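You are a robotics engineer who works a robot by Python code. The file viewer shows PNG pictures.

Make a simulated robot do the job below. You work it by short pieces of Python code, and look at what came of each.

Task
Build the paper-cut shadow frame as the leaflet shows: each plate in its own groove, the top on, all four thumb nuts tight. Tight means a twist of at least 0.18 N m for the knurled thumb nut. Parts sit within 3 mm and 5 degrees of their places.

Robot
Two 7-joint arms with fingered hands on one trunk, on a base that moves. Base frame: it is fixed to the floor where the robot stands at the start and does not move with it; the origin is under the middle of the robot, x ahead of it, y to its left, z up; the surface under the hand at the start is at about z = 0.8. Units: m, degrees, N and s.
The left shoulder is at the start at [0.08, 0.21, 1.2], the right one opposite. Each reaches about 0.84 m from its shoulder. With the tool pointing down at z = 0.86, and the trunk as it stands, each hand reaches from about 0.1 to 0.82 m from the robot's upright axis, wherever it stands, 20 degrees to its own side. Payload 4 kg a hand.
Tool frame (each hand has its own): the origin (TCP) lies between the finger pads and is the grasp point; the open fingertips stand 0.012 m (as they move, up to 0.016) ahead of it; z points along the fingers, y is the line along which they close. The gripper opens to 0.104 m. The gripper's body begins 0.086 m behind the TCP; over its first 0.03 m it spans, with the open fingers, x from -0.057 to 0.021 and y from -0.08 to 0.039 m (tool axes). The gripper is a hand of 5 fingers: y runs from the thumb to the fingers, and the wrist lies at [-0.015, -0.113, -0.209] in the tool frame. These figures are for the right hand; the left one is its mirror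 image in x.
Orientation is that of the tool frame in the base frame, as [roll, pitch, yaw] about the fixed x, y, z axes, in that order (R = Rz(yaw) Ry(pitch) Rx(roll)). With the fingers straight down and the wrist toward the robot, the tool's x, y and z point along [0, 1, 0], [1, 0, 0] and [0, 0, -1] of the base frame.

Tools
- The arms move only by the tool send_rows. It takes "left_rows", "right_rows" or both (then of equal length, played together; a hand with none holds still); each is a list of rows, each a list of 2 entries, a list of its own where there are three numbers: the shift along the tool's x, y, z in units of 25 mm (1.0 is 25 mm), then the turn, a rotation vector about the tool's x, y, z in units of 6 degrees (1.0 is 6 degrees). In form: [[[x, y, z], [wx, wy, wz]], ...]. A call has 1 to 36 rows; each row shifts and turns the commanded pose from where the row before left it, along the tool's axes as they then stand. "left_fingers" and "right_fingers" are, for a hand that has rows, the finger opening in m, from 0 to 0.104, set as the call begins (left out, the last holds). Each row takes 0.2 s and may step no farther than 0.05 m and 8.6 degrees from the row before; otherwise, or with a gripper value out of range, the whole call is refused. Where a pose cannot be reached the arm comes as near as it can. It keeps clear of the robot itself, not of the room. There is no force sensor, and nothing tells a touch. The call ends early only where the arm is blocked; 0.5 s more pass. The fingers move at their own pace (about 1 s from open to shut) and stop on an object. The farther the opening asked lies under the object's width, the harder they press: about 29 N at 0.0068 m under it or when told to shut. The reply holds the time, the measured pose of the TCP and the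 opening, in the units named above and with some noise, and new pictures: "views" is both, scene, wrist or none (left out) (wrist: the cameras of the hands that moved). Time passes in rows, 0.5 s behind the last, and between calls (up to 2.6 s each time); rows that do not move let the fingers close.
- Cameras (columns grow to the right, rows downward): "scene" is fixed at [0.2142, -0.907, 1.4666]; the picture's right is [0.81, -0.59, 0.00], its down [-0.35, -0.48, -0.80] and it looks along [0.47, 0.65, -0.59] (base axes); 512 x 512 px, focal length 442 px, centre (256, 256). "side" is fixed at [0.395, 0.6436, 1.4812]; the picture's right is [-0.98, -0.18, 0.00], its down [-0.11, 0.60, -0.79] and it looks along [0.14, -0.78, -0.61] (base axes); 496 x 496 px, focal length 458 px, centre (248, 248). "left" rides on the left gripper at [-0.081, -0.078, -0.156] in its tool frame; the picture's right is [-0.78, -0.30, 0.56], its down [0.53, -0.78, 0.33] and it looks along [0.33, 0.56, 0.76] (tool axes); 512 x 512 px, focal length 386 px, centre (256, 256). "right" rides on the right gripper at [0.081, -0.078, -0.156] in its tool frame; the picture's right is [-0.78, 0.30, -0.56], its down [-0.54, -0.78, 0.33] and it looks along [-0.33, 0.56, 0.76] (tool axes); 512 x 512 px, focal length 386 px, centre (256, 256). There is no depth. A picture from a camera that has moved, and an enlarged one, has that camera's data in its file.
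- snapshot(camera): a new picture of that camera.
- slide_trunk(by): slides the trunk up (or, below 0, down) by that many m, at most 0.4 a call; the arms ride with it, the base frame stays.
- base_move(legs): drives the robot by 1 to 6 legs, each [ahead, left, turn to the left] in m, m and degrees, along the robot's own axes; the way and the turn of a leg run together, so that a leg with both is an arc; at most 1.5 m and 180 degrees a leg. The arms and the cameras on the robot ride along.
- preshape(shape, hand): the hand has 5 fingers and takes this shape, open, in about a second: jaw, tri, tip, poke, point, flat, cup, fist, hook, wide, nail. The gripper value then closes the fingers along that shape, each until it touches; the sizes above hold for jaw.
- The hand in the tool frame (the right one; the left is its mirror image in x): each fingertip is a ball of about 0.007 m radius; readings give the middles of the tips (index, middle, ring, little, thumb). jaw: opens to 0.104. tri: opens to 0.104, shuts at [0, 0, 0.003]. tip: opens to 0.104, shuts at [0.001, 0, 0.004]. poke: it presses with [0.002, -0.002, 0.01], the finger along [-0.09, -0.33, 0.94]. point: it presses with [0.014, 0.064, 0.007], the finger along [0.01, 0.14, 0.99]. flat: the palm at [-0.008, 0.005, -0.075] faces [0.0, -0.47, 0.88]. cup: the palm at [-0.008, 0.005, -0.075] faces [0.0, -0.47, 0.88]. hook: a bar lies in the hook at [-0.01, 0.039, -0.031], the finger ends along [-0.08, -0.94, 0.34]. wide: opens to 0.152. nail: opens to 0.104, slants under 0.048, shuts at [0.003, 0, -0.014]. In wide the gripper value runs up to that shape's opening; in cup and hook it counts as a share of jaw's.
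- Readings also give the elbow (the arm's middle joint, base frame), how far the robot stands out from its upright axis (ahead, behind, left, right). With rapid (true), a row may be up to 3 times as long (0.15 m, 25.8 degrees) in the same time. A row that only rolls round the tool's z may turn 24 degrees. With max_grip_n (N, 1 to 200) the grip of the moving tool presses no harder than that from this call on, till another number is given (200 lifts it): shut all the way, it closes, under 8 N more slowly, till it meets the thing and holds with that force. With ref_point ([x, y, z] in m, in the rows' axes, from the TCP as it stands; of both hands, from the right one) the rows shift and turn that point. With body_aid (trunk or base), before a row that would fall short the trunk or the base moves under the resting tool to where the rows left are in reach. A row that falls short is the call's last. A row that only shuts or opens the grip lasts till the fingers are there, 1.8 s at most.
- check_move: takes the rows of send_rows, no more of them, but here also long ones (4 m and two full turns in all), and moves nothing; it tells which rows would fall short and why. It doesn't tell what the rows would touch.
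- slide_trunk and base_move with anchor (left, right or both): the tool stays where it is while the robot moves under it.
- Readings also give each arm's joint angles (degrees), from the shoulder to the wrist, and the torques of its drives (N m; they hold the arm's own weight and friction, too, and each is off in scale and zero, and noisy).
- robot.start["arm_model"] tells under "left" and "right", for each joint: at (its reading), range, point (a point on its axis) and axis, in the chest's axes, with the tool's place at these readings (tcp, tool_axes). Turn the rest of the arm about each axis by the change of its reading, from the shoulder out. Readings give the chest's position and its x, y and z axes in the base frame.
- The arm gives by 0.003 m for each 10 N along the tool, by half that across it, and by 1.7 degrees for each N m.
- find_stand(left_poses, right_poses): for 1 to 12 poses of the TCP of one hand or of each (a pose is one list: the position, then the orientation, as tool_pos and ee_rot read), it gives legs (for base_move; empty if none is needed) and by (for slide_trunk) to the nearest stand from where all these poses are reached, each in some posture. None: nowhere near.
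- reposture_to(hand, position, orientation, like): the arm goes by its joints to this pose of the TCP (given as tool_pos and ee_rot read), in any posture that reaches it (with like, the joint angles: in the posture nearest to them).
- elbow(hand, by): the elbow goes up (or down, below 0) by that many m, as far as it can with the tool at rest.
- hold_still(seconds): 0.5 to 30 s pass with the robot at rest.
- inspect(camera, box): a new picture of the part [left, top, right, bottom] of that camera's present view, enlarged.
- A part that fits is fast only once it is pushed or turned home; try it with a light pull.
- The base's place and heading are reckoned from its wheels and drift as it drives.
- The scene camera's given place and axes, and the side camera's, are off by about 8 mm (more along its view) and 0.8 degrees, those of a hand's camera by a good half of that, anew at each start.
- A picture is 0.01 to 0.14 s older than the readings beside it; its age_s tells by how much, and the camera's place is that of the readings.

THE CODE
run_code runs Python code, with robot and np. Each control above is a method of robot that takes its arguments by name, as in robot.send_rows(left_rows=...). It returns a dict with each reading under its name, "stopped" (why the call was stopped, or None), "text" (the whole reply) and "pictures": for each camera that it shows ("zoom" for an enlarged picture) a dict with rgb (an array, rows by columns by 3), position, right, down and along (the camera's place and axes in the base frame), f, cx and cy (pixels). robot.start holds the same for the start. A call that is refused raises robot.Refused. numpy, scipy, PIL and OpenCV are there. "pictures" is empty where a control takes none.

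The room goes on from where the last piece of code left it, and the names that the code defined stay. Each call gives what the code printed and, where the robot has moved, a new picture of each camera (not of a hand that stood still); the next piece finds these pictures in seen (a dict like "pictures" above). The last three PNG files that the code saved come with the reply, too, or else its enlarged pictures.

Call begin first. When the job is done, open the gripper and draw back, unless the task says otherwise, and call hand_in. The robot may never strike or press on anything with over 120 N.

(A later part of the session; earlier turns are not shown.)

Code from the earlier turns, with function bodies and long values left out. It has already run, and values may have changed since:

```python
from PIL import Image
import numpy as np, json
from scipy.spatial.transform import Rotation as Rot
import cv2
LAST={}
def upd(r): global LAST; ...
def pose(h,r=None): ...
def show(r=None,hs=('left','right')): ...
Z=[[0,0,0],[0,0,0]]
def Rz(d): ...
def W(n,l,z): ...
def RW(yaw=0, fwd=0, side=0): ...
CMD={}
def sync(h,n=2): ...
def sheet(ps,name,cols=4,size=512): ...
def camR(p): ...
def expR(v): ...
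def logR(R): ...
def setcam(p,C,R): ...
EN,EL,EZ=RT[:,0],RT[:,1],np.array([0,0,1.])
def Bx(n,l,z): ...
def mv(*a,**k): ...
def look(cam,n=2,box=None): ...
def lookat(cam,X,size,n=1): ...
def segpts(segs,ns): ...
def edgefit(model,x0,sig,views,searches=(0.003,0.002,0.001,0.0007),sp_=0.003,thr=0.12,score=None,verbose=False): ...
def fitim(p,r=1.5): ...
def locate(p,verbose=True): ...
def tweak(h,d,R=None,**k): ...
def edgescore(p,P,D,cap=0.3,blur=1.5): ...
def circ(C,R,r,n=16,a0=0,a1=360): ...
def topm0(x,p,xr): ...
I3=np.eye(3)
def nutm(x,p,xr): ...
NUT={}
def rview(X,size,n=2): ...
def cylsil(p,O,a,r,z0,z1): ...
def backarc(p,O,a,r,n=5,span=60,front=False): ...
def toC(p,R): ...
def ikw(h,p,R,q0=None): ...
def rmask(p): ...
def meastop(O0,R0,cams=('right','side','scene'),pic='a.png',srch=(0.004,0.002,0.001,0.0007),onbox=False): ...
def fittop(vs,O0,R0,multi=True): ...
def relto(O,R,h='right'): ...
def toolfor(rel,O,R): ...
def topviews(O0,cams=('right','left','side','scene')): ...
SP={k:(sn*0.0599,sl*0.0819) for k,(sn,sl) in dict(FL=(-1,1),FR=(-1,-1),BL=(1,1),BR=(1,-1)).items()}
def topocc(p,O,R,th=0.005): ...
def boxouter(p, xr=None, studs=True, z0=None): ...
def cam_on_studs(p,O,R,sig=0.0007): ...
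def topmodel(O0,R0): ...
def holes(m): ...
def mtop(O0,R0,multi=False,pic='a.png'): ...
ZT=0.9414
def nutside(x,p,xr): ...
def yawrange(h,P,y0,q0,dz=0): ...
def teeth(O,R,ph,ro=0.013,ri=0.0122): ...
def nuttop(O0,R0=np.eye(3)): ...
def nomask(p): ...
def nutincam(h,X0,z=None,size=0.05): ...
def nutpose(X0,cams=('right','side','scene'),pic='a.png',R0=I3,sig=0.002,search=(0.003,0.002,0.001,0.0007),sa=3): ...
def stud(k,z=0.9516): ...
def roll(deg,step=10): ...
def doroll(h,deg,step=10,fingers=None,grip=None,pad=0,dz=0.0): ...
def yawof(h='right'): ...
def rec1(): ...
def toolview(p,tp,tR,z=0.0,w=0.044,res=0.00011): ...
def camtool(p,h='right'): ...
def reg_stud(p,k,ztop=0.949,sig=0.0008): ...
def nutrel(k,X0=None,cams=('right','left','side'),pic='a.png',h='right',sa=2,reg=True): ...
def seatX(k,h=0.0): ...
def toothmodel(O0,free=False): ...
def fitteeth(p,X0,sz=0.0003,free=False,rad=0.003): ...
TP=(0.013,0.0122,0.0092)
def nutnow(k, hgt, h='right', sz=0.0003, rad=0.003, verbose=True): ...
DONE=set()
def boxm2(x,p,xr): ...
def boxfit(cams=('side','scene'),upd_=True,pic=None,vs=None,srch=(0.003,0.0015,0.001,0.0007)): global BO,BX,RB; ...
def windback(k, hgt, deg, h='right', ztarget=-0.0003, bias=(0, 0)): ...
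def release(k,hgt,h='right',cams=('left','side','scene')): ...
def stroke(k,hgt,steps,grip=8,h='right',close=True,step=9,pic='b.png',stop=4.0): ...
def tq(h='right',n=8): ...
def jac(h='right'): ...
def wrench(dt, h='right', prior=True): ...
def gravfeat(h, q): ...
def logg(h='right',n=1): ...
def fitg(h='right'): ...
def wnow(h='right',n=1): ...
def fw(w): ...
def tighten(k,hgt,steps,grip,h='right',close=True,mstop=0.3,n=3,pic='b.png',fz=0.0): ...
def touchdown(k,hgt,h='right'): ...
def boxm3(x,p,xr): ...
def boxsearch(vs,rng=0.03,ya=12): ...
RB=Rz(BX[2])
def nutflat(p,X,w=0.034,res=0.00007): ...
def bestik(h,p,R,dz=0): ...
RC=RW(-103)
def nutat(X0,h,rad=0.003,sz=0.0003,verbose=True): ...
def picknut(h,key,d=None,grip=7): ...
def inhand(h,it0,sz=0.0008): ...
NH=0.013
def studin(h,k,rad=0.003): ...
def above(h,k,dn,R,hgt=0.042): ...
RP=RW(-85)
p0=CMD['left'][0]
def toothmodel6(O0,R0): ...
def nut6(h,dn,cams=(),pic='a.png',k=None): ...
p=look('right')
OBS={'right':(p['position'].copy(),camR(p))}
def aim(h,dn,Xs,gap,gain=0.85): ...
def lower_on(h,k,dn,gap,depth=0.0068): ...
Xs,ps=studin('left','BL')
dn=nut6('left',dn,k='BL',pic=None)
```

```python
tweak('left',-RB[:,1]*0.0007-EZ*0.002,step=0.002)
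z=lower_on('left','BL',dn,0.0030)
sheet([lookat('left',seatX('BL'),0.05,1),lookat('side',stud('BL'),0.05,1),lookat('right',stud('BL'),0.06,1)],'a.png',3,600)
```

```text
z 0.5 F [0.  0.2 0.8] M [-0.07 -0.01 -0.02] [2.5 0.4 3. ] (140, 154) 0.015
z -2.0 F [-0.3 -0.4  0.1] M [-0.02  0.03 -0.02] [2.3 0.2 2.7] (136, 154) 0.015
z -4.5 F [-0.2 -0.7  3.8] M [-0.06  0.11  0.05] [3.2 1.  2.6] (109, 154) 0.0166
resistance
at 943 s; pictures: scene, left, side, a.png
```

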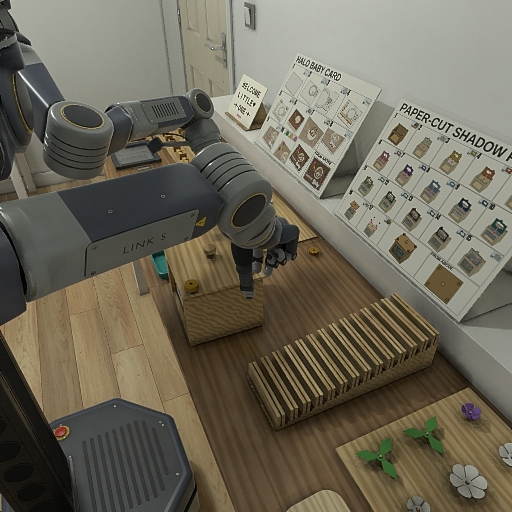

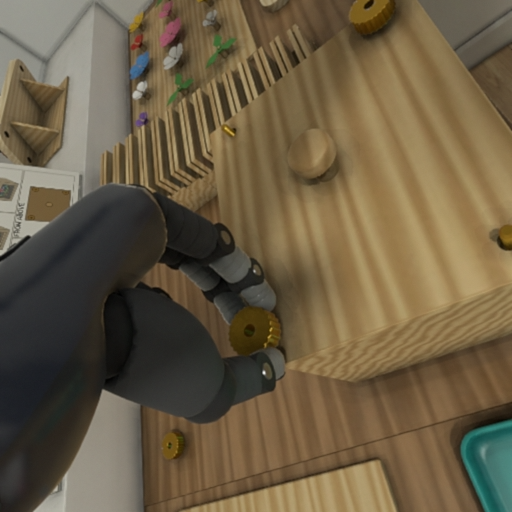

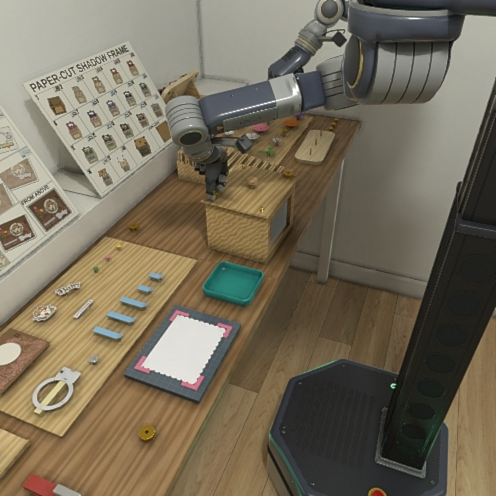

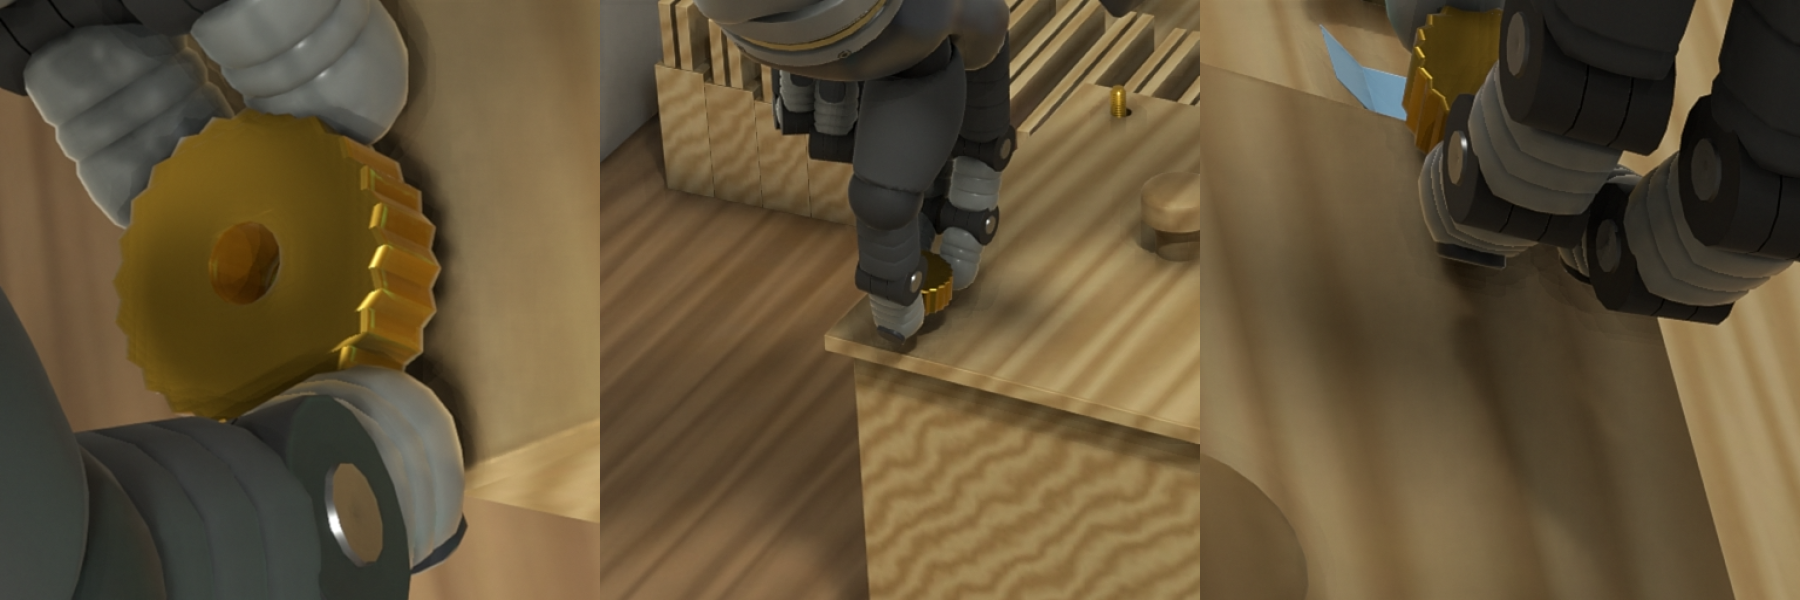

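```python
dn0=dict(dn)
def hand_on_top(h,pic=None):
    # hand camera pose from the studs, the placed nuts and the top's outline
    p=look(h,2);m=np.full(p['rgb'].shape[:2],255,np.uint8);s=p['f']/386.55
    P=np.array([[512,290],[440,235],[385,198],[335,203],[262,255],[218,300],[205,350],[200,400],[246,432],[270,452],[292,458],[383,440],[395,512],[512,512]],float)
    if h=='left': P=np.array([[0,255],[100,178],[160,183],[240,225],[285,290],[292,370],[275,400],[215,430],[110,420],[80,512],[0,512]],float)
    cv2.fillPoly(m,[((P-256)*s+[p['cx'],p['cy']]).astype(np.int32)],0);p['mask']=m
    S=topmodel(TOPO,TOPR)(np.zeros(6),p,None)[:4]
    for k in SP:
        if k in DONE: S+=circ(seatX(k,NHGT[k]-0.0002),I3,0.0126,16)+circ(seatX(k,NHGT[k]-0.0002),I3,0.0033,8)
    x,sd,info=edgefit(lambda x,q,xr:[(a+x,b+x) for a,b in S],[0,0,0],[.001]*3,[p],searches=(0.002,0.001,0.0007),sp_=0.002)
    print('camera error (box)',np.round(-x@RB*1e3,1),info,np.round(sd*1e3,2))
    if pic: Image.fromarray(fitim(p)).save(pic)
    return -x
NHGT={'FR':-0.0002}
vs=[lookat('side',Bx(0,0,ZT),0.26,2)];p=look('right');setcam(p,*OBS['right']);rmask(p);vs.append(p)
x,sd,info=edgefit(lambda x,p,xr:topmodel(Bx(x[0],x[1],ZT),RB@Rz(90+x[2]))(np.zeros(6),p,None)[:4],[0,0,0],[.001,.001,.5],vs,searches=(0.002,0.001,0.0007));print('top in box',np.round(x*[1e3,1e3,1],2),info)
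TOPO=Bx(x[0],x[1],ZT);TOPR=RB@Rz(90+x[2])
e=hand_on_top('left','b.png')
dn=dict(dn0);dn['it']=np.array([0.0017,-0.0004,0.001]);dn=nut6('left',dn,k='BL');print('hub-stud corrected',np.round((dn['hub']+e-stud('BL'))@RB*1e3,1),'top',np.round((dn['X']+e-stud('BL'))@RB*1e3,1))
```

```text
top in box [ 0.17  0.1  -0.51] [(147, 228), (89, 228)]
camera error (box) [-1.   1.4  0.5] [(201, 390)] [0.06 0.1  0.11]
in tool [ 1.9 -0.1  0.6] axis tilt (box) [-3.6  0.4] [(140, 154)] [0.34 0.36 0.59 0.76 0.98 0.96] 0.0166
 hub-stud: by hand cam [-0.9 -1.  -0.9] outside 
hub-stud corrected [-1.9  0.4 -0.5] top [-2.7  0.5 12.5]
at 943 s; pictures: b.png, a.png
```

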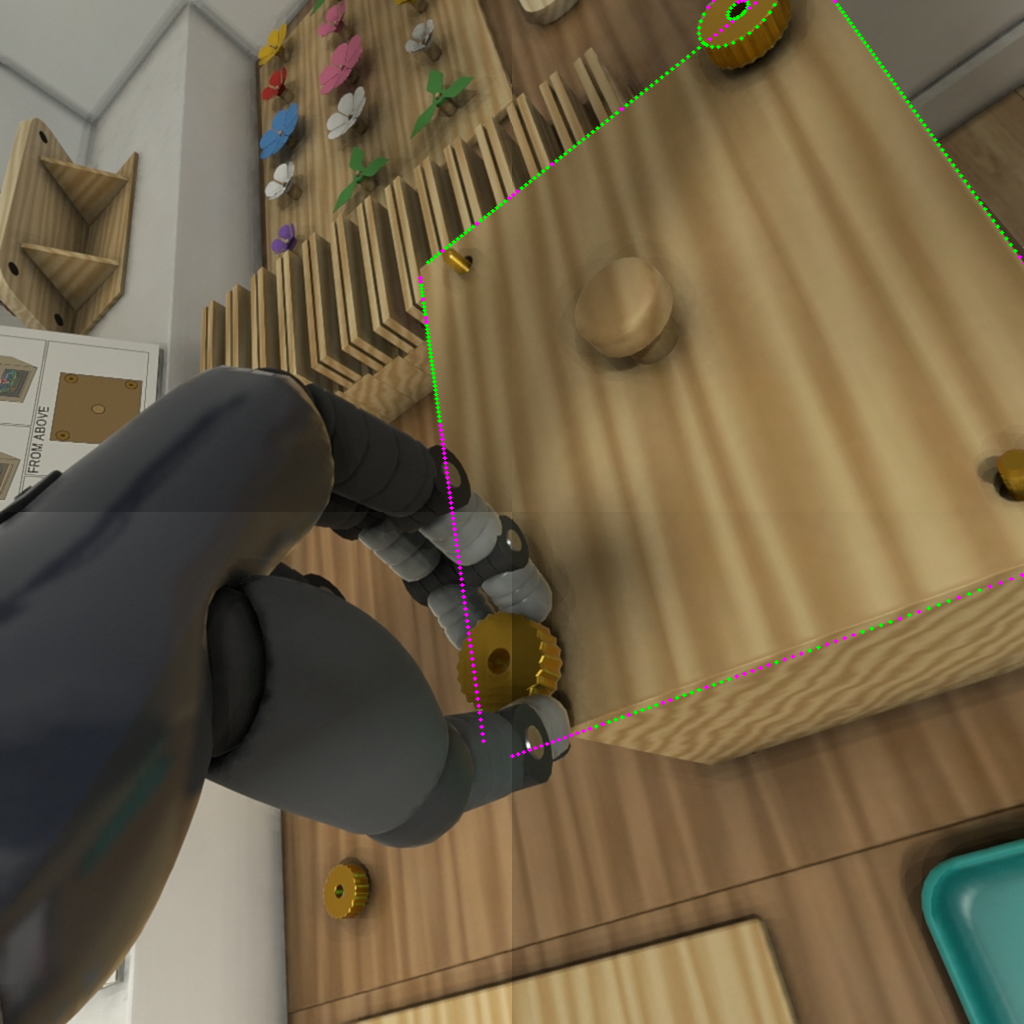

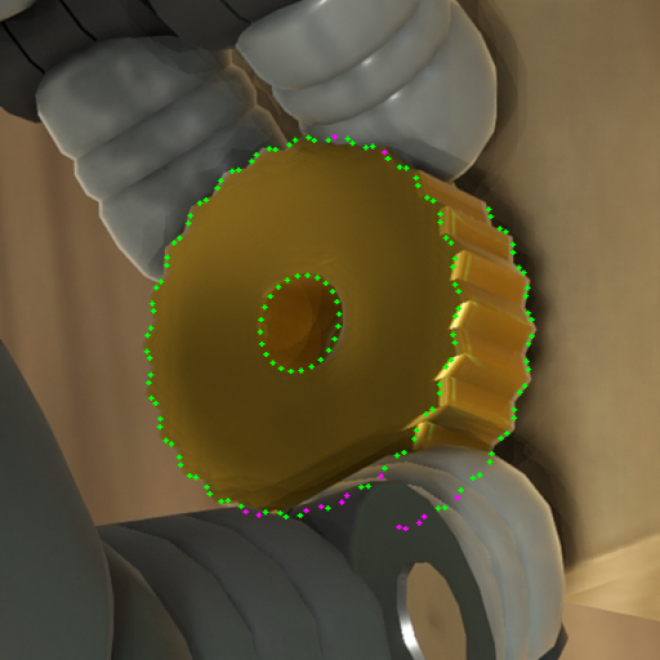

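```python
def nut6(h,dn,pic='a.png',k=None,ref=True,sz=0.0003):
    tp,tR=pose(h);d=nutat(tp+tR@dn['it'],h,0.002,0.0001,False);R0=I3 if 'Rt' not in dn else tR@dn['Rt']
    R0=Rot.align_vectors([R0[:,2]],[EZ])[0].as_matrix()
    x,sd,info=edgefit(toothmodel6(d['X'],R0),[0,0,0,d['ph'],0,0],[.001,.001,sz,2,4,4],[d['p']],searches=(0.0008,0.0005,0.0004),sp_=0.001,thr=0.05)
    X=d['X']+x[:3];R=expR(np.radians([x[4],x[5],0]))@R0;tp,tR=camtool(d['p'],h)
    o=dict(p=d['p'],X=X,R=R,it=(X-tp)@tR,Rt=tR.T@R,ph=x[3],hub=X-R[:,2]*NH)
    o['e']=hand_on_top(h) if ref else np.zeros(3);o['rel']=(o['hub']+o['e']-stud(k))@RB
    print('in tool',np.round(o['it']*1e3,1),'tilt',np.round(np.degrees(R[:,2]@RB)[:2],1),info,LAST[h+'_gripper_width'],'HUB-STUD',np.round(o['rel']*1e3,1))
    if pic: sheet([fitim(d['p'])],pic,1,500)
    return o
tweak('left',EZ*0.004,step=0.002)
dn=nut6('left',dn,k='BL')
for i in range(2):
    mv('left',(*aim('left',dn,stud('BL')-dn['e'],0.0015,0.7),0.002),rstep=1.5)
    dn=nut6('left',dn,k='BL')
    if np.linalg.norm(dn['rel'][:2])<0.0007: break
```

```text
camera error (box) [0.2 0.3 0.5] [(197, 390)] [0.06 0.1  0.12]
in tool [ 2.1 -0.1  1.1] tilt [0.3 0.1] [(143, 154)] 0.0165 HUB-STUD [-1.9 -0.1  1.1]
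camera error (box) [0.1 0.9 0.4] [(193, 390)] [0.06 0.1  0.12]
in tool [ 2.  -0.1  0.9] tilt [0.6 0.1] [(140, 154)] 0.0167 HUB-STUD [-0.7  0.2  2. ]
at 944 s; pictures: scene, left, side, a.png
```

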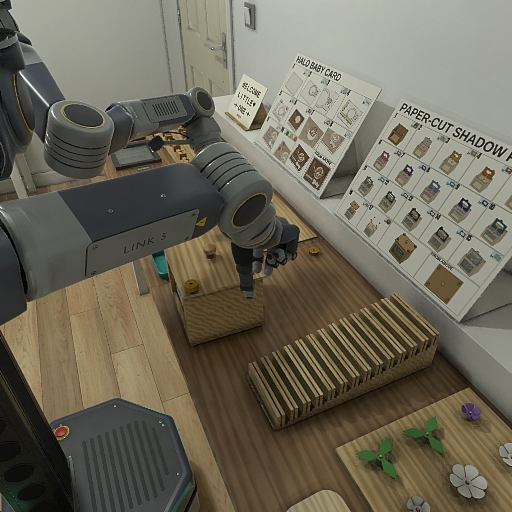

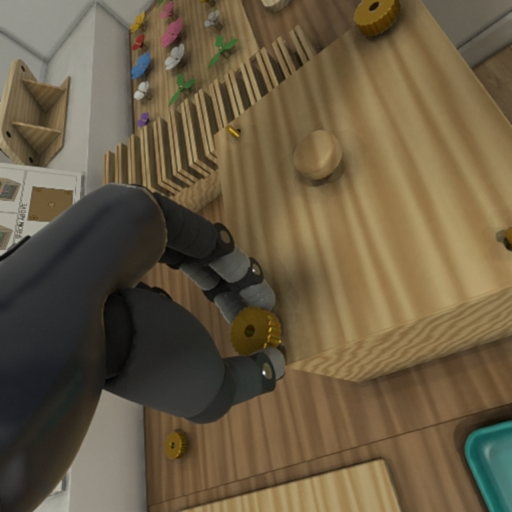

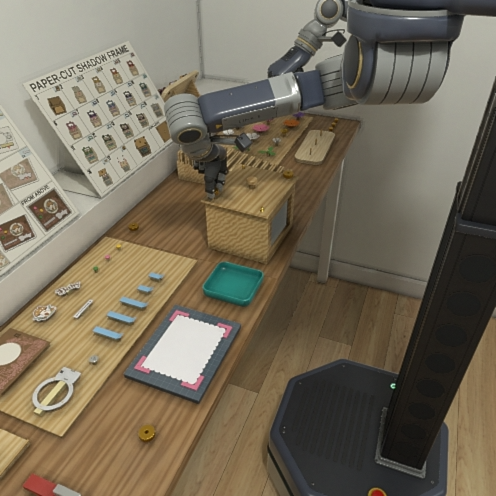

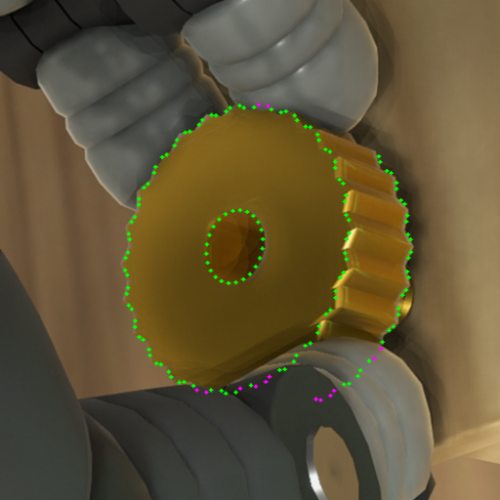

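```python
def lower_on(h,k,dn,depth=0.0062):
    t0=np.mean([LAST[h+'_joint torques']]+list(tq(h,1)),0)
    for i in range(8):
        s=min(0.0022,dn['rel'][2]+depth)
        if s<0.0006: break
        c=np.clip(-dn['rel'][:2]*(0.7 if dn['rel'][2]>-0.002 else 0.3),-0.0008,0.0008)
        tweak(h,RB@np.r_[c,-s],step=0.0015)
        w=wrench(np.array(LAST[h+'_joint torques'])-t0,h);dn=nut6(h,dn,k=k);print('   ',fw(w))
        if w[2]>2.8: print('resistance');break
    return dn
dn=lower_on('left','BL',dn)
```

```text
camera error (box) [ 0.  -0.2 -0.2] [(185, 390)] [0.06 0.1  0.12]
in tool [2.2 0.2 1.5] tilt [0.4 0.2] [(145, 154)] 0.0167 HUB-STUD [ 0.6  0.3 -0.6]
    F [0.1 0.  0.9] M [-0.05  0.04  0.02]
camera error (box) [-0.1  0.3  0.2] [(178, 390)] [0.06 0.11 0.12]
in tool [ 2.  -0.1  0.9] tilt [0.7 0.2] [(146, 154)] 0.0167 HUB-STUD [-0.2  0.6 -2.6]
    F [0.2 0.4 1.1] M [-0.04  0.05 -0.01]
camera error (box) [-0.3  0.2  0.3] [(181, 390)] [0.06 0.1  0.12]
in tool [ 1.8 -0.3  0.6] tilt [0.9 0.1] [(141, 154)] 0.0168 HUB-STUD [-0.8  0.1 -4.3]
    F [-0.1 -0.5 -0.7] M [-0.07  0.07 -0.02]
camera error (box) [-0.8  0.   0.7] [(175, 390)] [0.06 0.1  0.11]
in tool [ 1.8 -0.5  0.4] tilt [ 1.2 -1.3] [(141, 154)] 0.0159 HUB-STUD [-0.5  1.  -6.1]
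    F [-0.6  0.  -1.1] M [-0.03  0.06 -0.02]
at 947 s; pictures: scene, left, side, a.png
```

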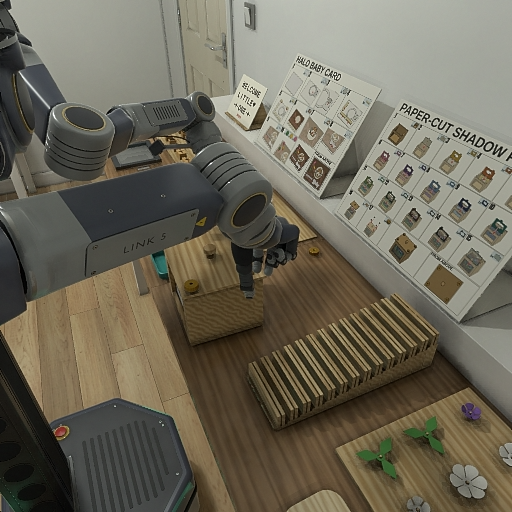

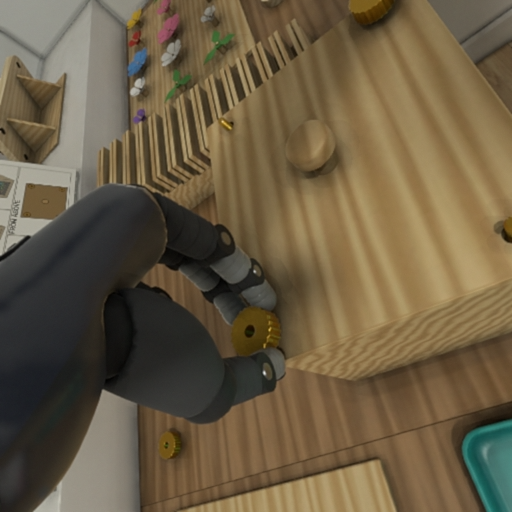

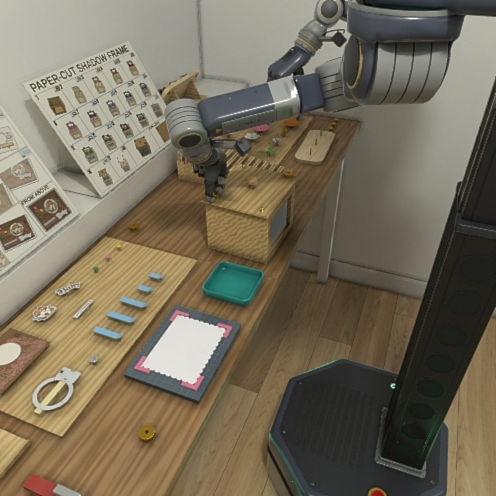

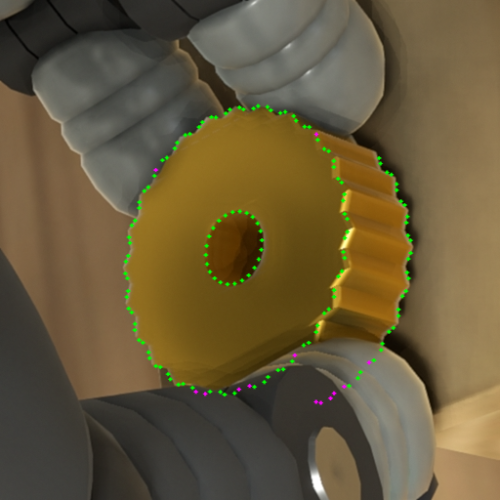

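```python
def letgo(h,k):
    upd(robot.send_rows(**{h+'_rows':[Z]*3,h+'_fingers':0.038}))
    tweak(h,EZ*0.03,step=0.008,pad=1)
    e=hand_on_top(h);d=nutat(seatX(k,0.0028)-e,h);print('nut vs stud',np.round((d['X']+e-stud(k))@RB*1e3,1))
    DONE.add(k);NHGT[k]=0.0028
    p=nomask(lookat('side',seatX(k),0.05,1));sheet([fitim(d['p']),p],'a.png',2,600)
letgo('left','BL')
RBp=RW(-15)
mv('left',[(CMD['left'][0]+EZ*0.07,CMD['left'][1]),(W(0.76,-0.09,1.06),RW(-45))],pad=1)
r=upd(robot.slide_trunk(by=-0.05));sync('left',1);sync('right',1);OBS={}
mv('left',[(W(0.84,-0.093,0.96),RBp),(np.r_[NUT['B'][:2],0.87]-EN*0.012,RBp,0.02)],fingers=0.035,pad=2);show(hs=['left']);print(LAST['chest position'])
d=nutat(NUT['B'],'left',0.004)
sheet([fitim(d['p']),lookat('side',NUT['B']+EZ*0.07,0.25,1),lookat('right',NUT['B']+EZ*0.07,0.25,1)],'b.png',3,660)
```

```text
camera error (box) [-0.  -0.   0.7] [(216, 390)] [0.06 0.09 0.12]
nut in tool [ 0.8 -0.6 31.1] vs map [0.5 0.4 0. ] phase 3.9 (144, 154) w 0.0367 perr [-0.9  0.6 -0.2]
nut vs stud [0.5 0.4 5.6]
left [0.8426, -0.2524, 0.87] [180.0, 0.1, 64.3] w 0.0342 q [-44.9, 67.9, 94.4, 48.5, -54.8, -39.2, -34.1] el [0.4568, -0.1869, 1.1684]
[0.2013, -0.141, 1.2792]
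nut in tool [ 3.6 11.5 58.5] vs map [ 0.6 -0.   0. ] phase 1.3 (150, 154) w 0.0342 perr [0.3 0.1 0. ]
at 957 s; pictures: scene, right, left, side, a.png, b.png
```

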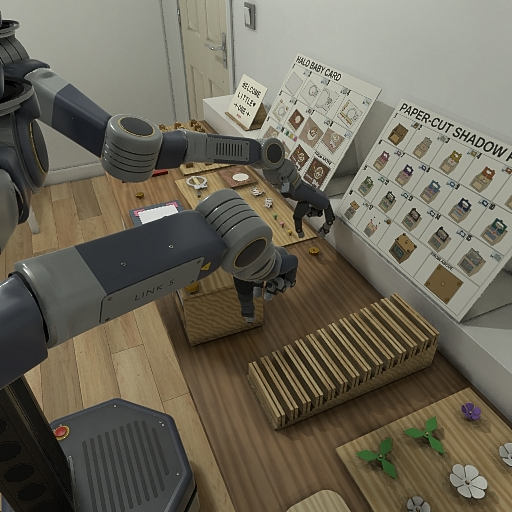

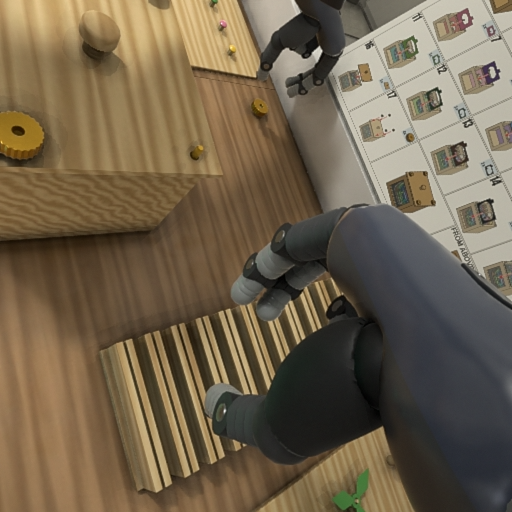

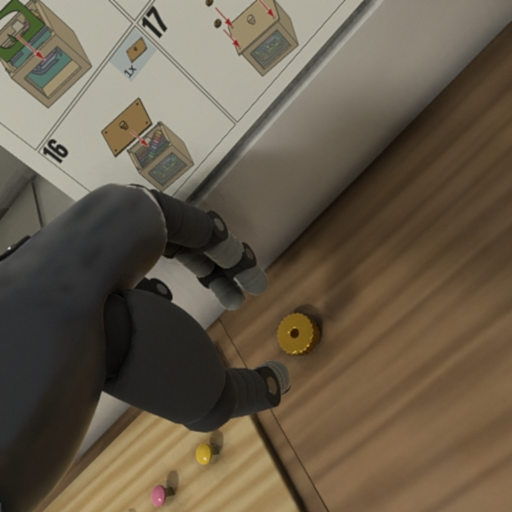

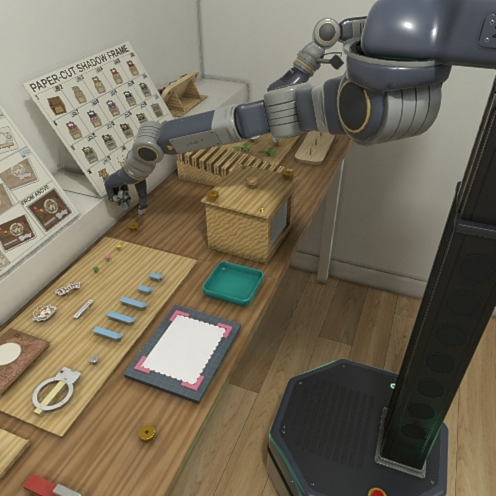

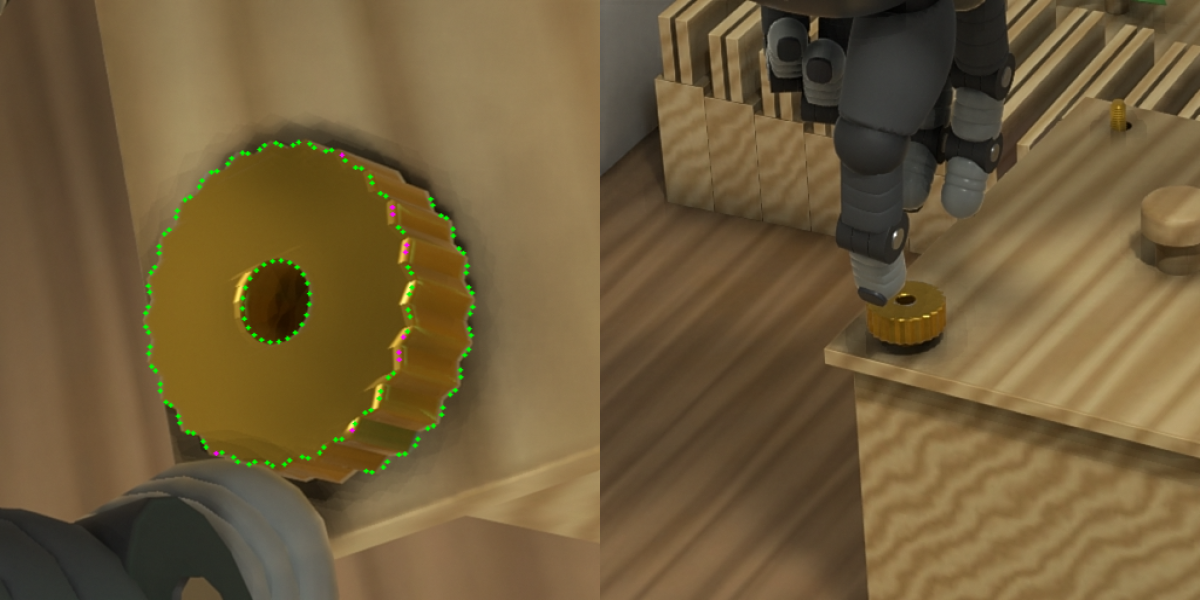

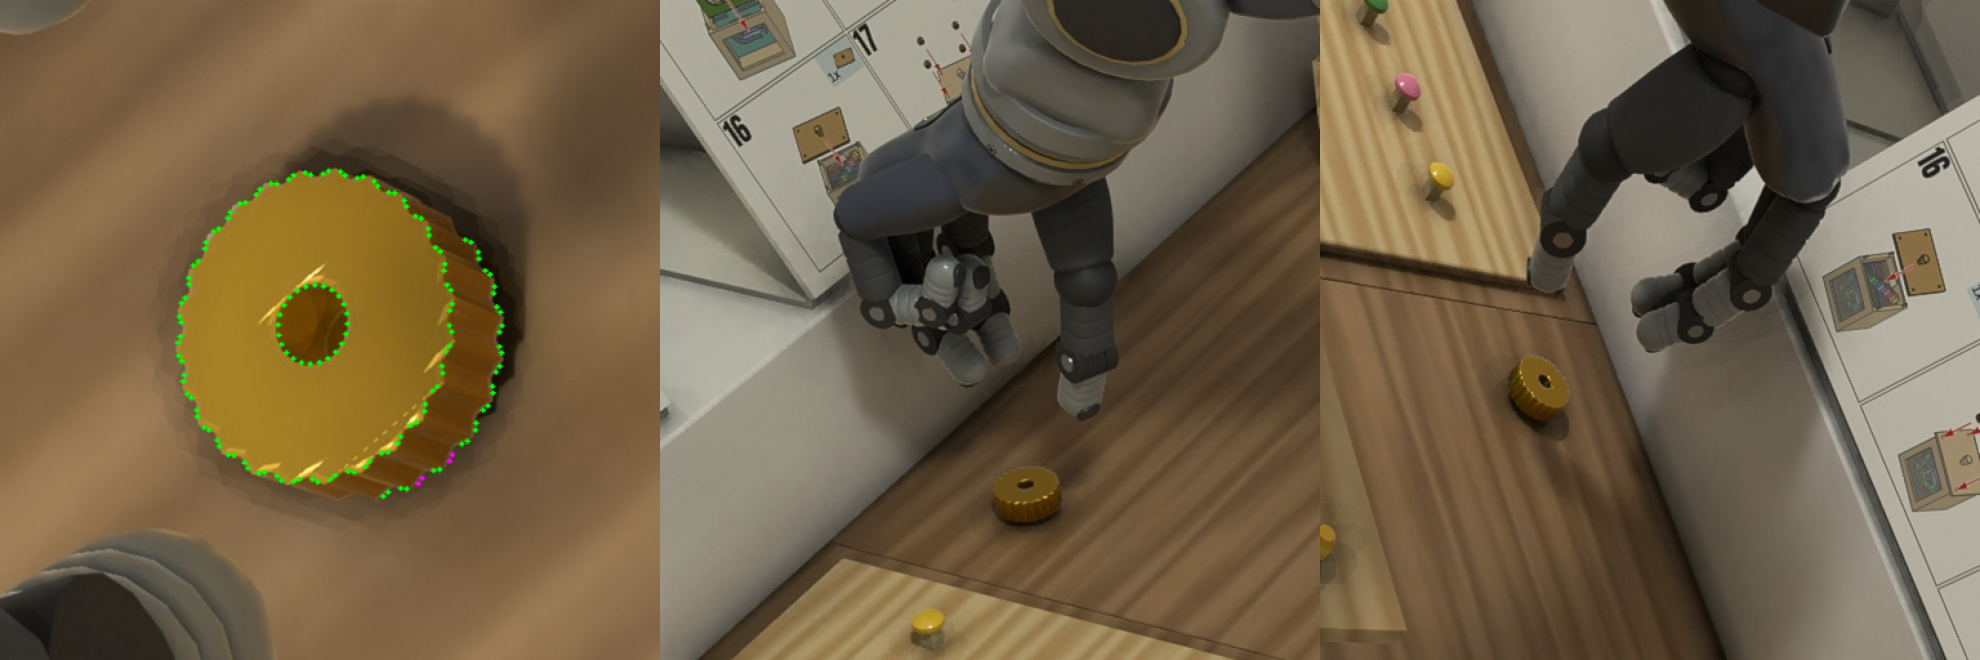

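```python
tweak('left',EN*0.008-EZ*0.035,step=0.01,pad=1)
dn=picknut('left','B')
dn=nut6('left',dn,k='BR',ref=False,pic='b.png')
```

```text
nut in tool [ 1.5  3.7 22.6] vs map [ 0.8  0.4 -0.1] phase 1.3 (148, 154) w 0.0342 perr [ 0.4 -0.3 -1.5]
nut in tool [-0.3  0.2  5.4] vs map [ 0.  -0.1 -0.1] phase 1.3 (150, 154) w 0.0342 perr [-0.2 -0.1 -0.5]
nut in tool [ 1.  -0.7  2.3] vs map [ 0.9 -0.8 -0. ] phase 1.4 (151, 154) w 0.0337 perr [ 0.5 -1.8 -1.2]
F [-0.3  0.9  0.8] M [0.04 0.02 0.04]
nut in tool [ 0.2 -0.4  1.6] vs map [ 1.1  0.7 -0. ] phase 1.2 (153, 154) w 0.0337 perr [ 0.9 -0.1 -0.2]
F [-0.2  1.   0.9] M [ 0.05 -0.02  0.09]
nut in tool [ 0.9 -0.8  1.6] vs map [0.7 1.4 0. ] phase 1.2 (151, 154) w 0.0336 perr [0.1 0.7 1.2]
F [ 0.1 -0.1  0.6] M [ 0.03  0.05 -0.08]
nut in tool [ 1.  -0.7  1.3] vs map [0.7 1.4 0. ] phase 1.2 (150, 154) w 0.0346 perr [-0.   0.6  1.8]
F [-0.8  1.2  2.7] M [0.01 0.01 0.01]
[[-0.0087, 0.013, 0.0046], [0.0091, 0.0155, 0.0044], [0.0252, -0.0071, -0.0581], [0.0357, -0.0081, -0.0652], [0.0004, -0.0188, 0.0028]] 0.015
nut in tool [1.6 0.  1.7] vs map [ 1.2  1.8 -0. ] phase 1.0 (140, 154) w 0.015 perr [-0.4  0.7  2.2]
nut in tool [1.5 0.1 2.2] vs map [ 0.3 -1.   0.1] phase 1.6 (136, 154) w 0.0149 perr [ 0.2  1.  -1.2]
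in tool [1.8 0.5 2.8] tilt [-0.2 -0.8] [(140, 154)] 0.0149 HUB-STUD [ 234.3  178.6 -140.7]
at 968 s; pictures: scene, left, side, a.png, b.png
```

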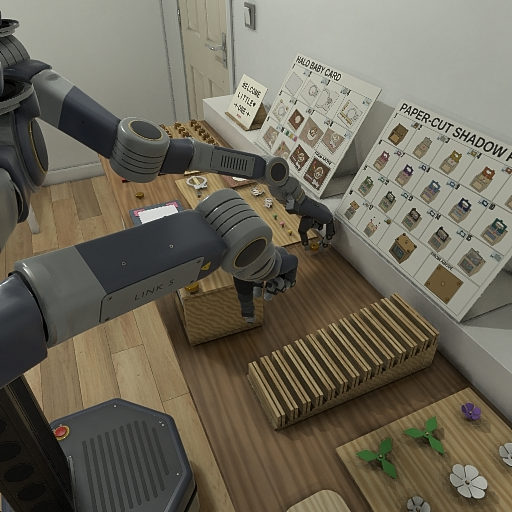

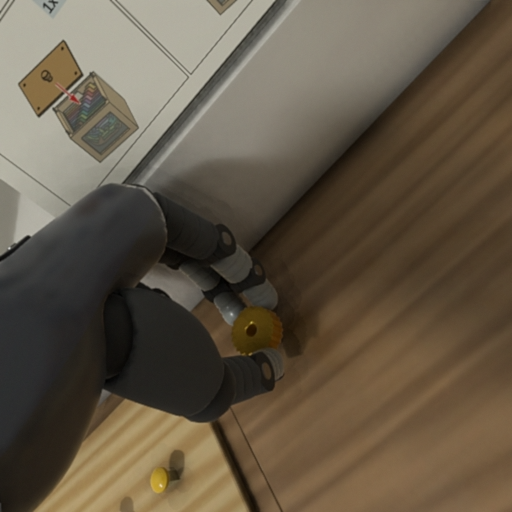

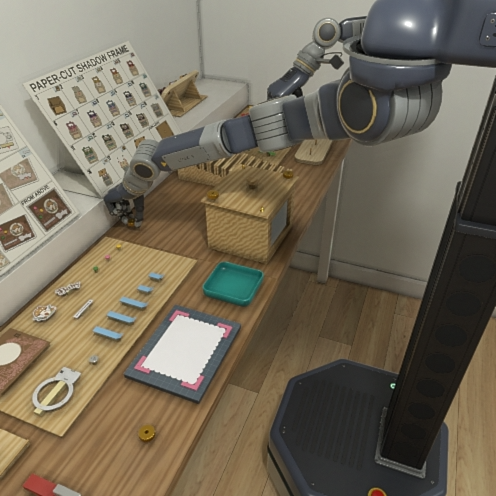

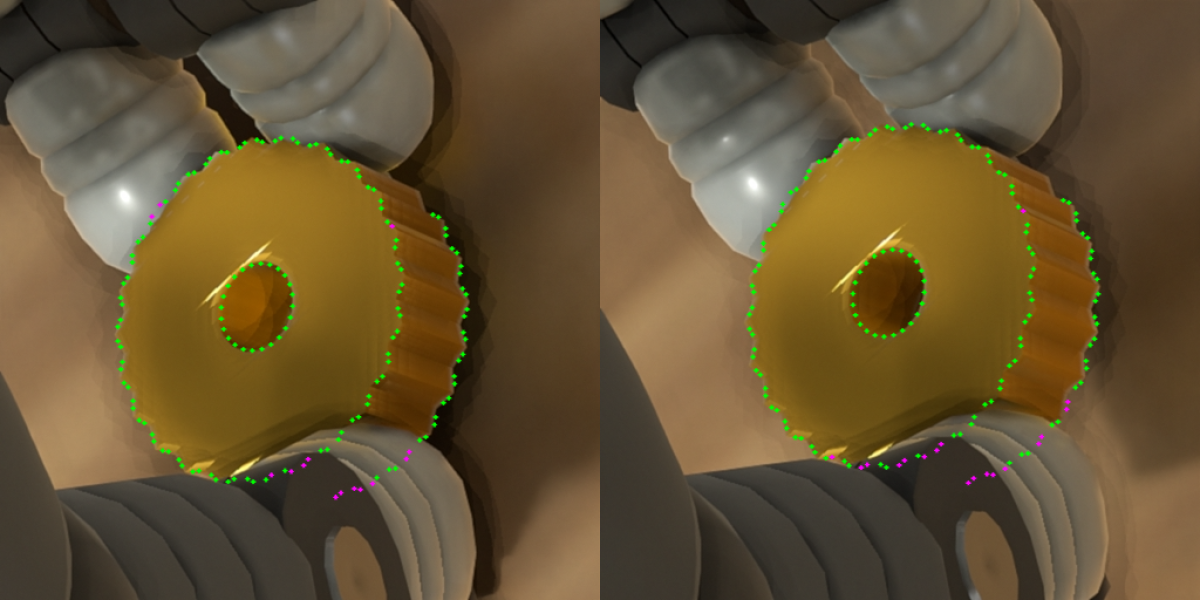

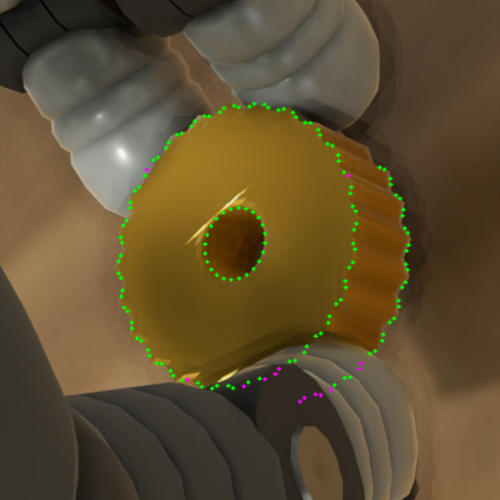

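```python
def hand_on_top(h,pic=None,full=False,verbose=True):
    p=look(h,2);m=np.full(p['rgb'].shape[:2],255,np.uint8);s=p['f']/386.55
    P=np.array([[512,290],[440,235],[385,198],[335,203],[262,255],[218,300],[205,350],[200,400],[246,432],[270,452],[292,458],[383,440],[395,512],[512,512]],float)
    if h=='left': P=np.array([[0,255],[100,178],[160,183],[240,225],[285,290],[292,370],[275,400],[215,430],[110,420],[80,512],[0,512]],float)
    cv2.fillPoly(m,[((P-256)*s+[p['cx'],p['cy']]).astype(np.int32)],0);p['mask']=m
    S=topmodel(TOPO,TOPR)(np.zeros(6),p,None)[:4]
    for k in SP:
        if k in DONE: S+=circ(seatX(k,NHGT[k]-0.0002),I3,0.0126,16)+circ(seatX(k,NHGT[k]-0.0002),I3,0.0033,8)
        else: S+=cylsil(p,stud(k,0),EZ,0.00295,ZT+0.001,0.949)*2
    x,sd,info=edgefit(lambda x,q,xr:[(a+x,b+x) for a,b in S],[0,0,0],[.001]*3,[p],searches=(0.002,0.001,0.0007),sp_=0.002)
    if verbose: print('camera error (box)',np.round(-x@RB*1e3,1),info,np.round(sd*1e3,2))
    if pic: Image.fromarray(fitim(p)).save(pic)
    tp,tR=camtool(p,h)
    return (tp-x,tR) if full else -x
def nut6(h,dn,pic='a.png',k=None,z=0.0009):
    tp,tR=pose(h);p=nomask(lookat(h,tp+tR@np.array([0,0,0.004]),0.045,1));tp,tR=camtool(p,h)
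    X,r,info=fitteeth(p,tp+tR@np.r_[dn['it'][:2],z],0.0001,rad=0.002)
    R0=I3 if 'Rt' not in dn else Rot.align_vectors([(tR@dn['Rt'])[:,2]],[EZ])[0].as_matrix()
    x,sd,info=edgefit(toothmodel6(X,R0),[0,0,0,r[0],0,0],[.001,.001,.0002,2,4,4],[p],searches=(0.0008,0.0005,0.0004),sp_=0.001,thr=0.05)
    it=(X+x[:3]-tp)@tR;Rt=tR.T@expR(np.radians([x[4],x[5],0]))@R0
    if k: tp,tR=hand_on_top(h,full=True,pic='c.png')
    o=dict(p=p,it=it,Rt=Rt,X=tp+tR@it,R=tR@Rt,tool=(tp,tR));o['hub']=o['X']-o['R'][:,2]*NH
    if k: o['rel']=(o['hub']-stud(k))@RB
    print('in tool',np.round(it*1e3,1),'tilt',np.round(np.degrees(o['R'][:,2]@RB)[:2],1),info,LAST[h+'_gripper_width'],'HUB-STUD',np.round(o['rel']*1e3,1) if k else '')
    if pic: sheet([fitim(p)],pic,1,500)
    return o
def aim(h,dn,k,gap,gain=0.8):
    dR=expR(logR(Rot.align_vectors([EZ],[dn['R'][:,2]])[0].as_matrix())*gain)
    tp,tR=dn['tool'];p,R=CMD[h]
    return p+(stud(k)+EZ*gap-dR@(dn['hub']-tp)-tp),dR@R
dn['it']=np.array([0.001,-0.0005,0.0009])
mv('right',(CMD['right'][0]-EL*0.06-EN*0.01+EZ*0.04,CMD['right'][1]))
RP=RW(-50);p0=CMD['left'][0]
mv('left',[(p0+EZ*0.03-EN*0.015,RBp,0.015),(W(0.82,-0.11,0.99),RBp,0.025),(W(0.74,-0.2,1.02),RW(-35),0.025),(*above('left','BR',dn,RP,0.03),0.02)],pad=2);show(hs=['left'])
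dn=nut6('left',dn,k='BR')
```

```text
left [0.5863, -0.3705, 0.985] [-179.8, -0.1, 29.2] w 0.015 q [-89.5, 79.2, 95.9, 89.9, -47.3, -63.1, -61.1] el [0.246, -0.2338, 1.2213]
camera error (box) [-0.1  0.1 -0.2] [(85, 462)] [0.54 0.21 0.82]
in tool [ 1.1 -0.5  0.9] tilt [ 0.7 -0.4] [(126, 154)] 0.015 HUB-STUD [ 0.6  0.8 19.4]
at 973 s; pictures: scene, right, left, side, c.png, a.png
```

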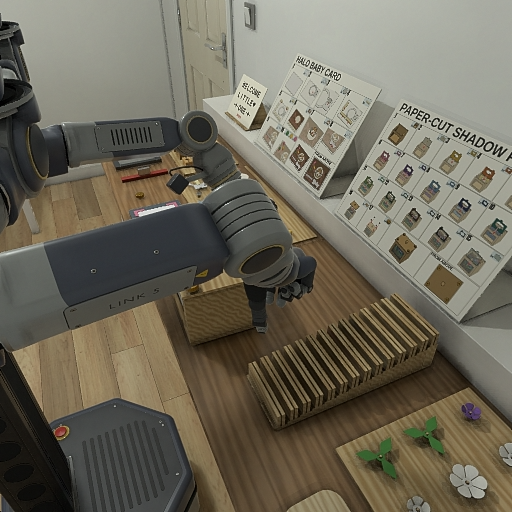

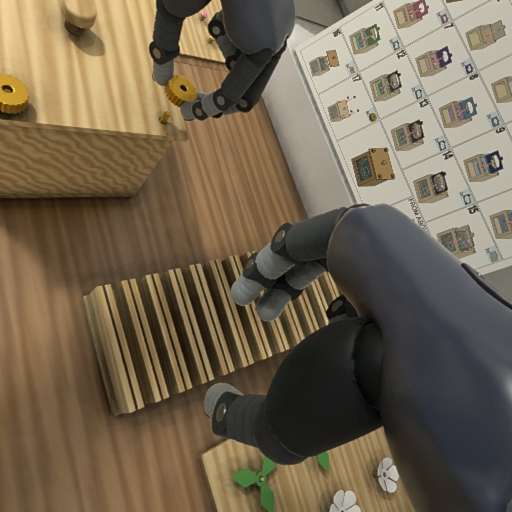

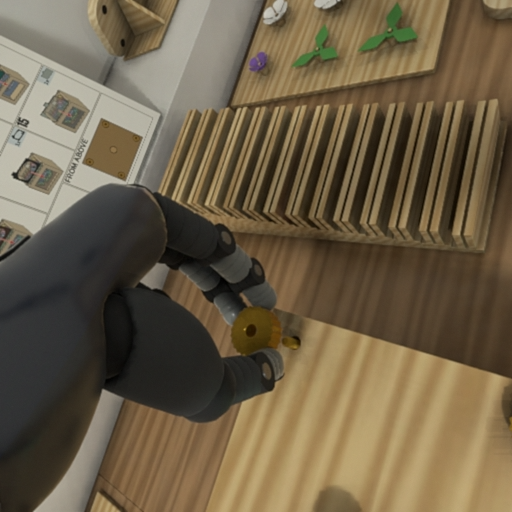

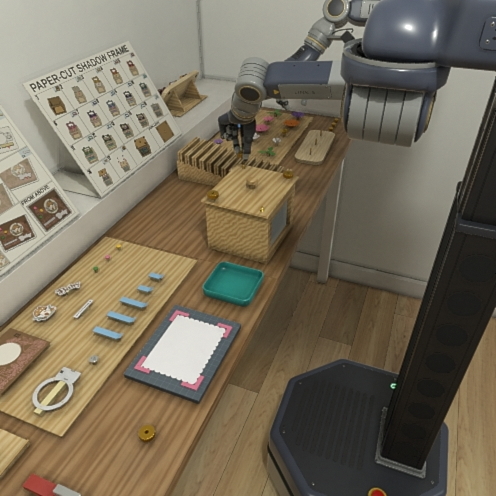

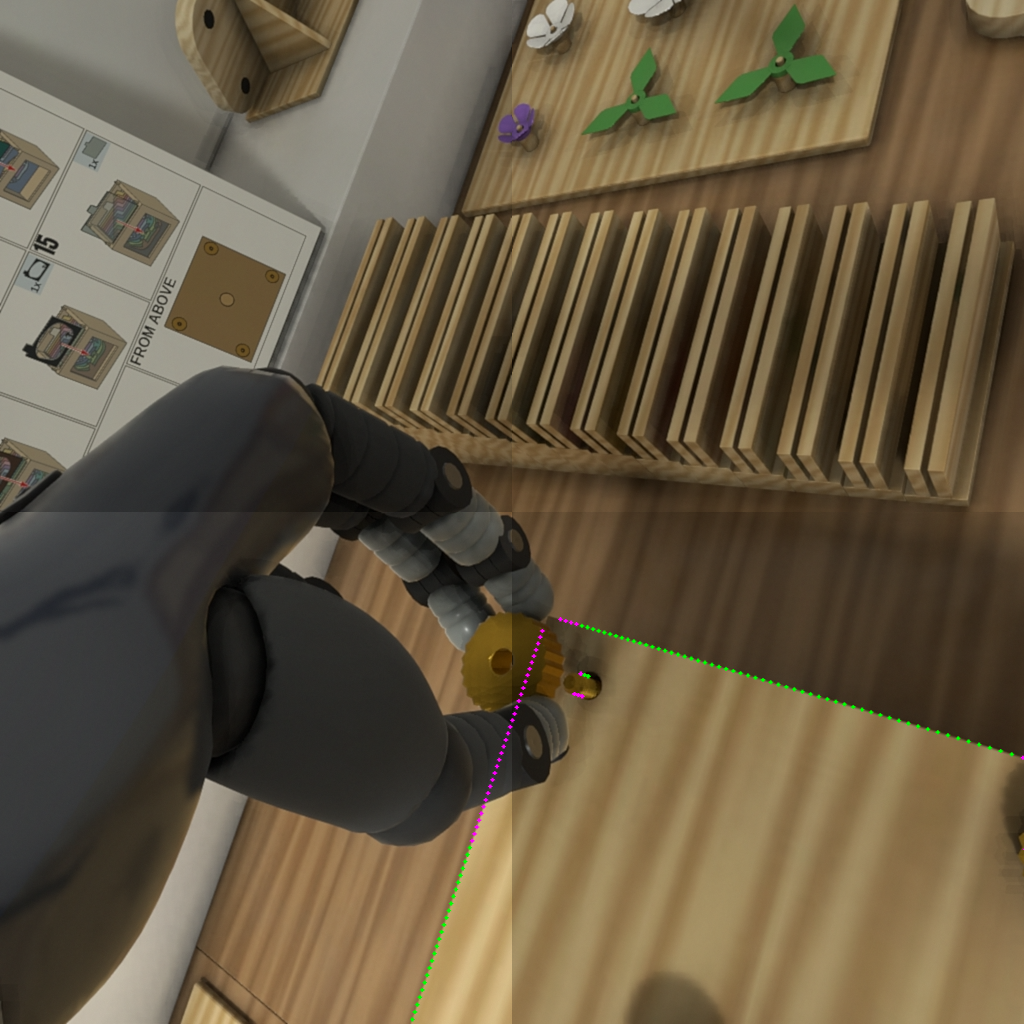

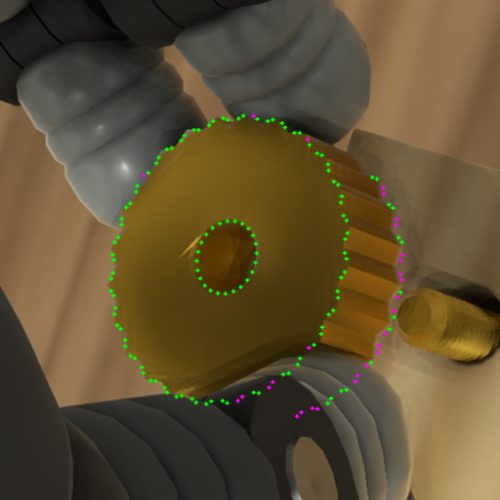

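```python
def cross(k,dn,cam='right'):
    p=nomask(lookat(cam,dn['hub']+EZ*0.0,0.06,1));print(reg_stud(p,k,min(0.949,dn['X'][2]-NH-0.007),0.001))
    x,sd,info=edgefit(lambda x,q,xr:circ(dn['X']+x-EZ*0.0002,dn['R'],0.0033,10)+circ(dn['X']+x-EZ*0.0002,dn['R'],0.0126,24),[0,0,0],[.001,.001,.001],[p],searches=(0.002,0.001,0.0007),sp_=0.001,thr=0.06)
    print(' other camera says nut is further by',np.round(x@RB*1e3,1),info,'-> hub-stud',np.round((dn['rel']+x@RB)*1e3,1));Image.fromarray(fitim(p)).save('b.png');return x
Xs,ps=studin('left','BR');print('stud-based',np.round(((camtool(ps,'left')[0]+camtool(ps,'left')[1]@(dn['it']-dn['Rt'][:,2]*NH))-Xs)@RB*1e3,1))
x=cross('BR',dn)
mv('left',(*aim('left',dn,'BR',0.003,0.5),0.005),pad=1)
dn=nut6('left',dn,k='BR');x=cross('BR',dn)
```

```text
stud vs map [0.6 0.2] [(50, 50)]
stud-based [ 0.1  0.5 19.5]
('right', array([-0.7,  0.6]), (18, 18), True)
 other camera says nut is further by [0.1 0.2 0.1] [(84, 92)] -> hub-stud [ 0.7  1.1 19.4]
camera error (box) [-0.4  0.1  0.6] [(77, 462)] [0.28 0.13 0.44]
in tool [ 1.1 -0.5  0.9] tilt [ 0.4 -0.3] [(141, 154)] 0.015 HUB-STUD [-1.3  0.1  4.4]
('right', array([-0.8,  0.7]), (17, 18), True)
 other camera says nut is further by [ 0.3 -0.3 -0.4] [(82, 92)] -> hub-stud [-1.  -0.3  4. ]
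at 975 s; pictures: scene, left, side, c.png, a.png, b.png
```

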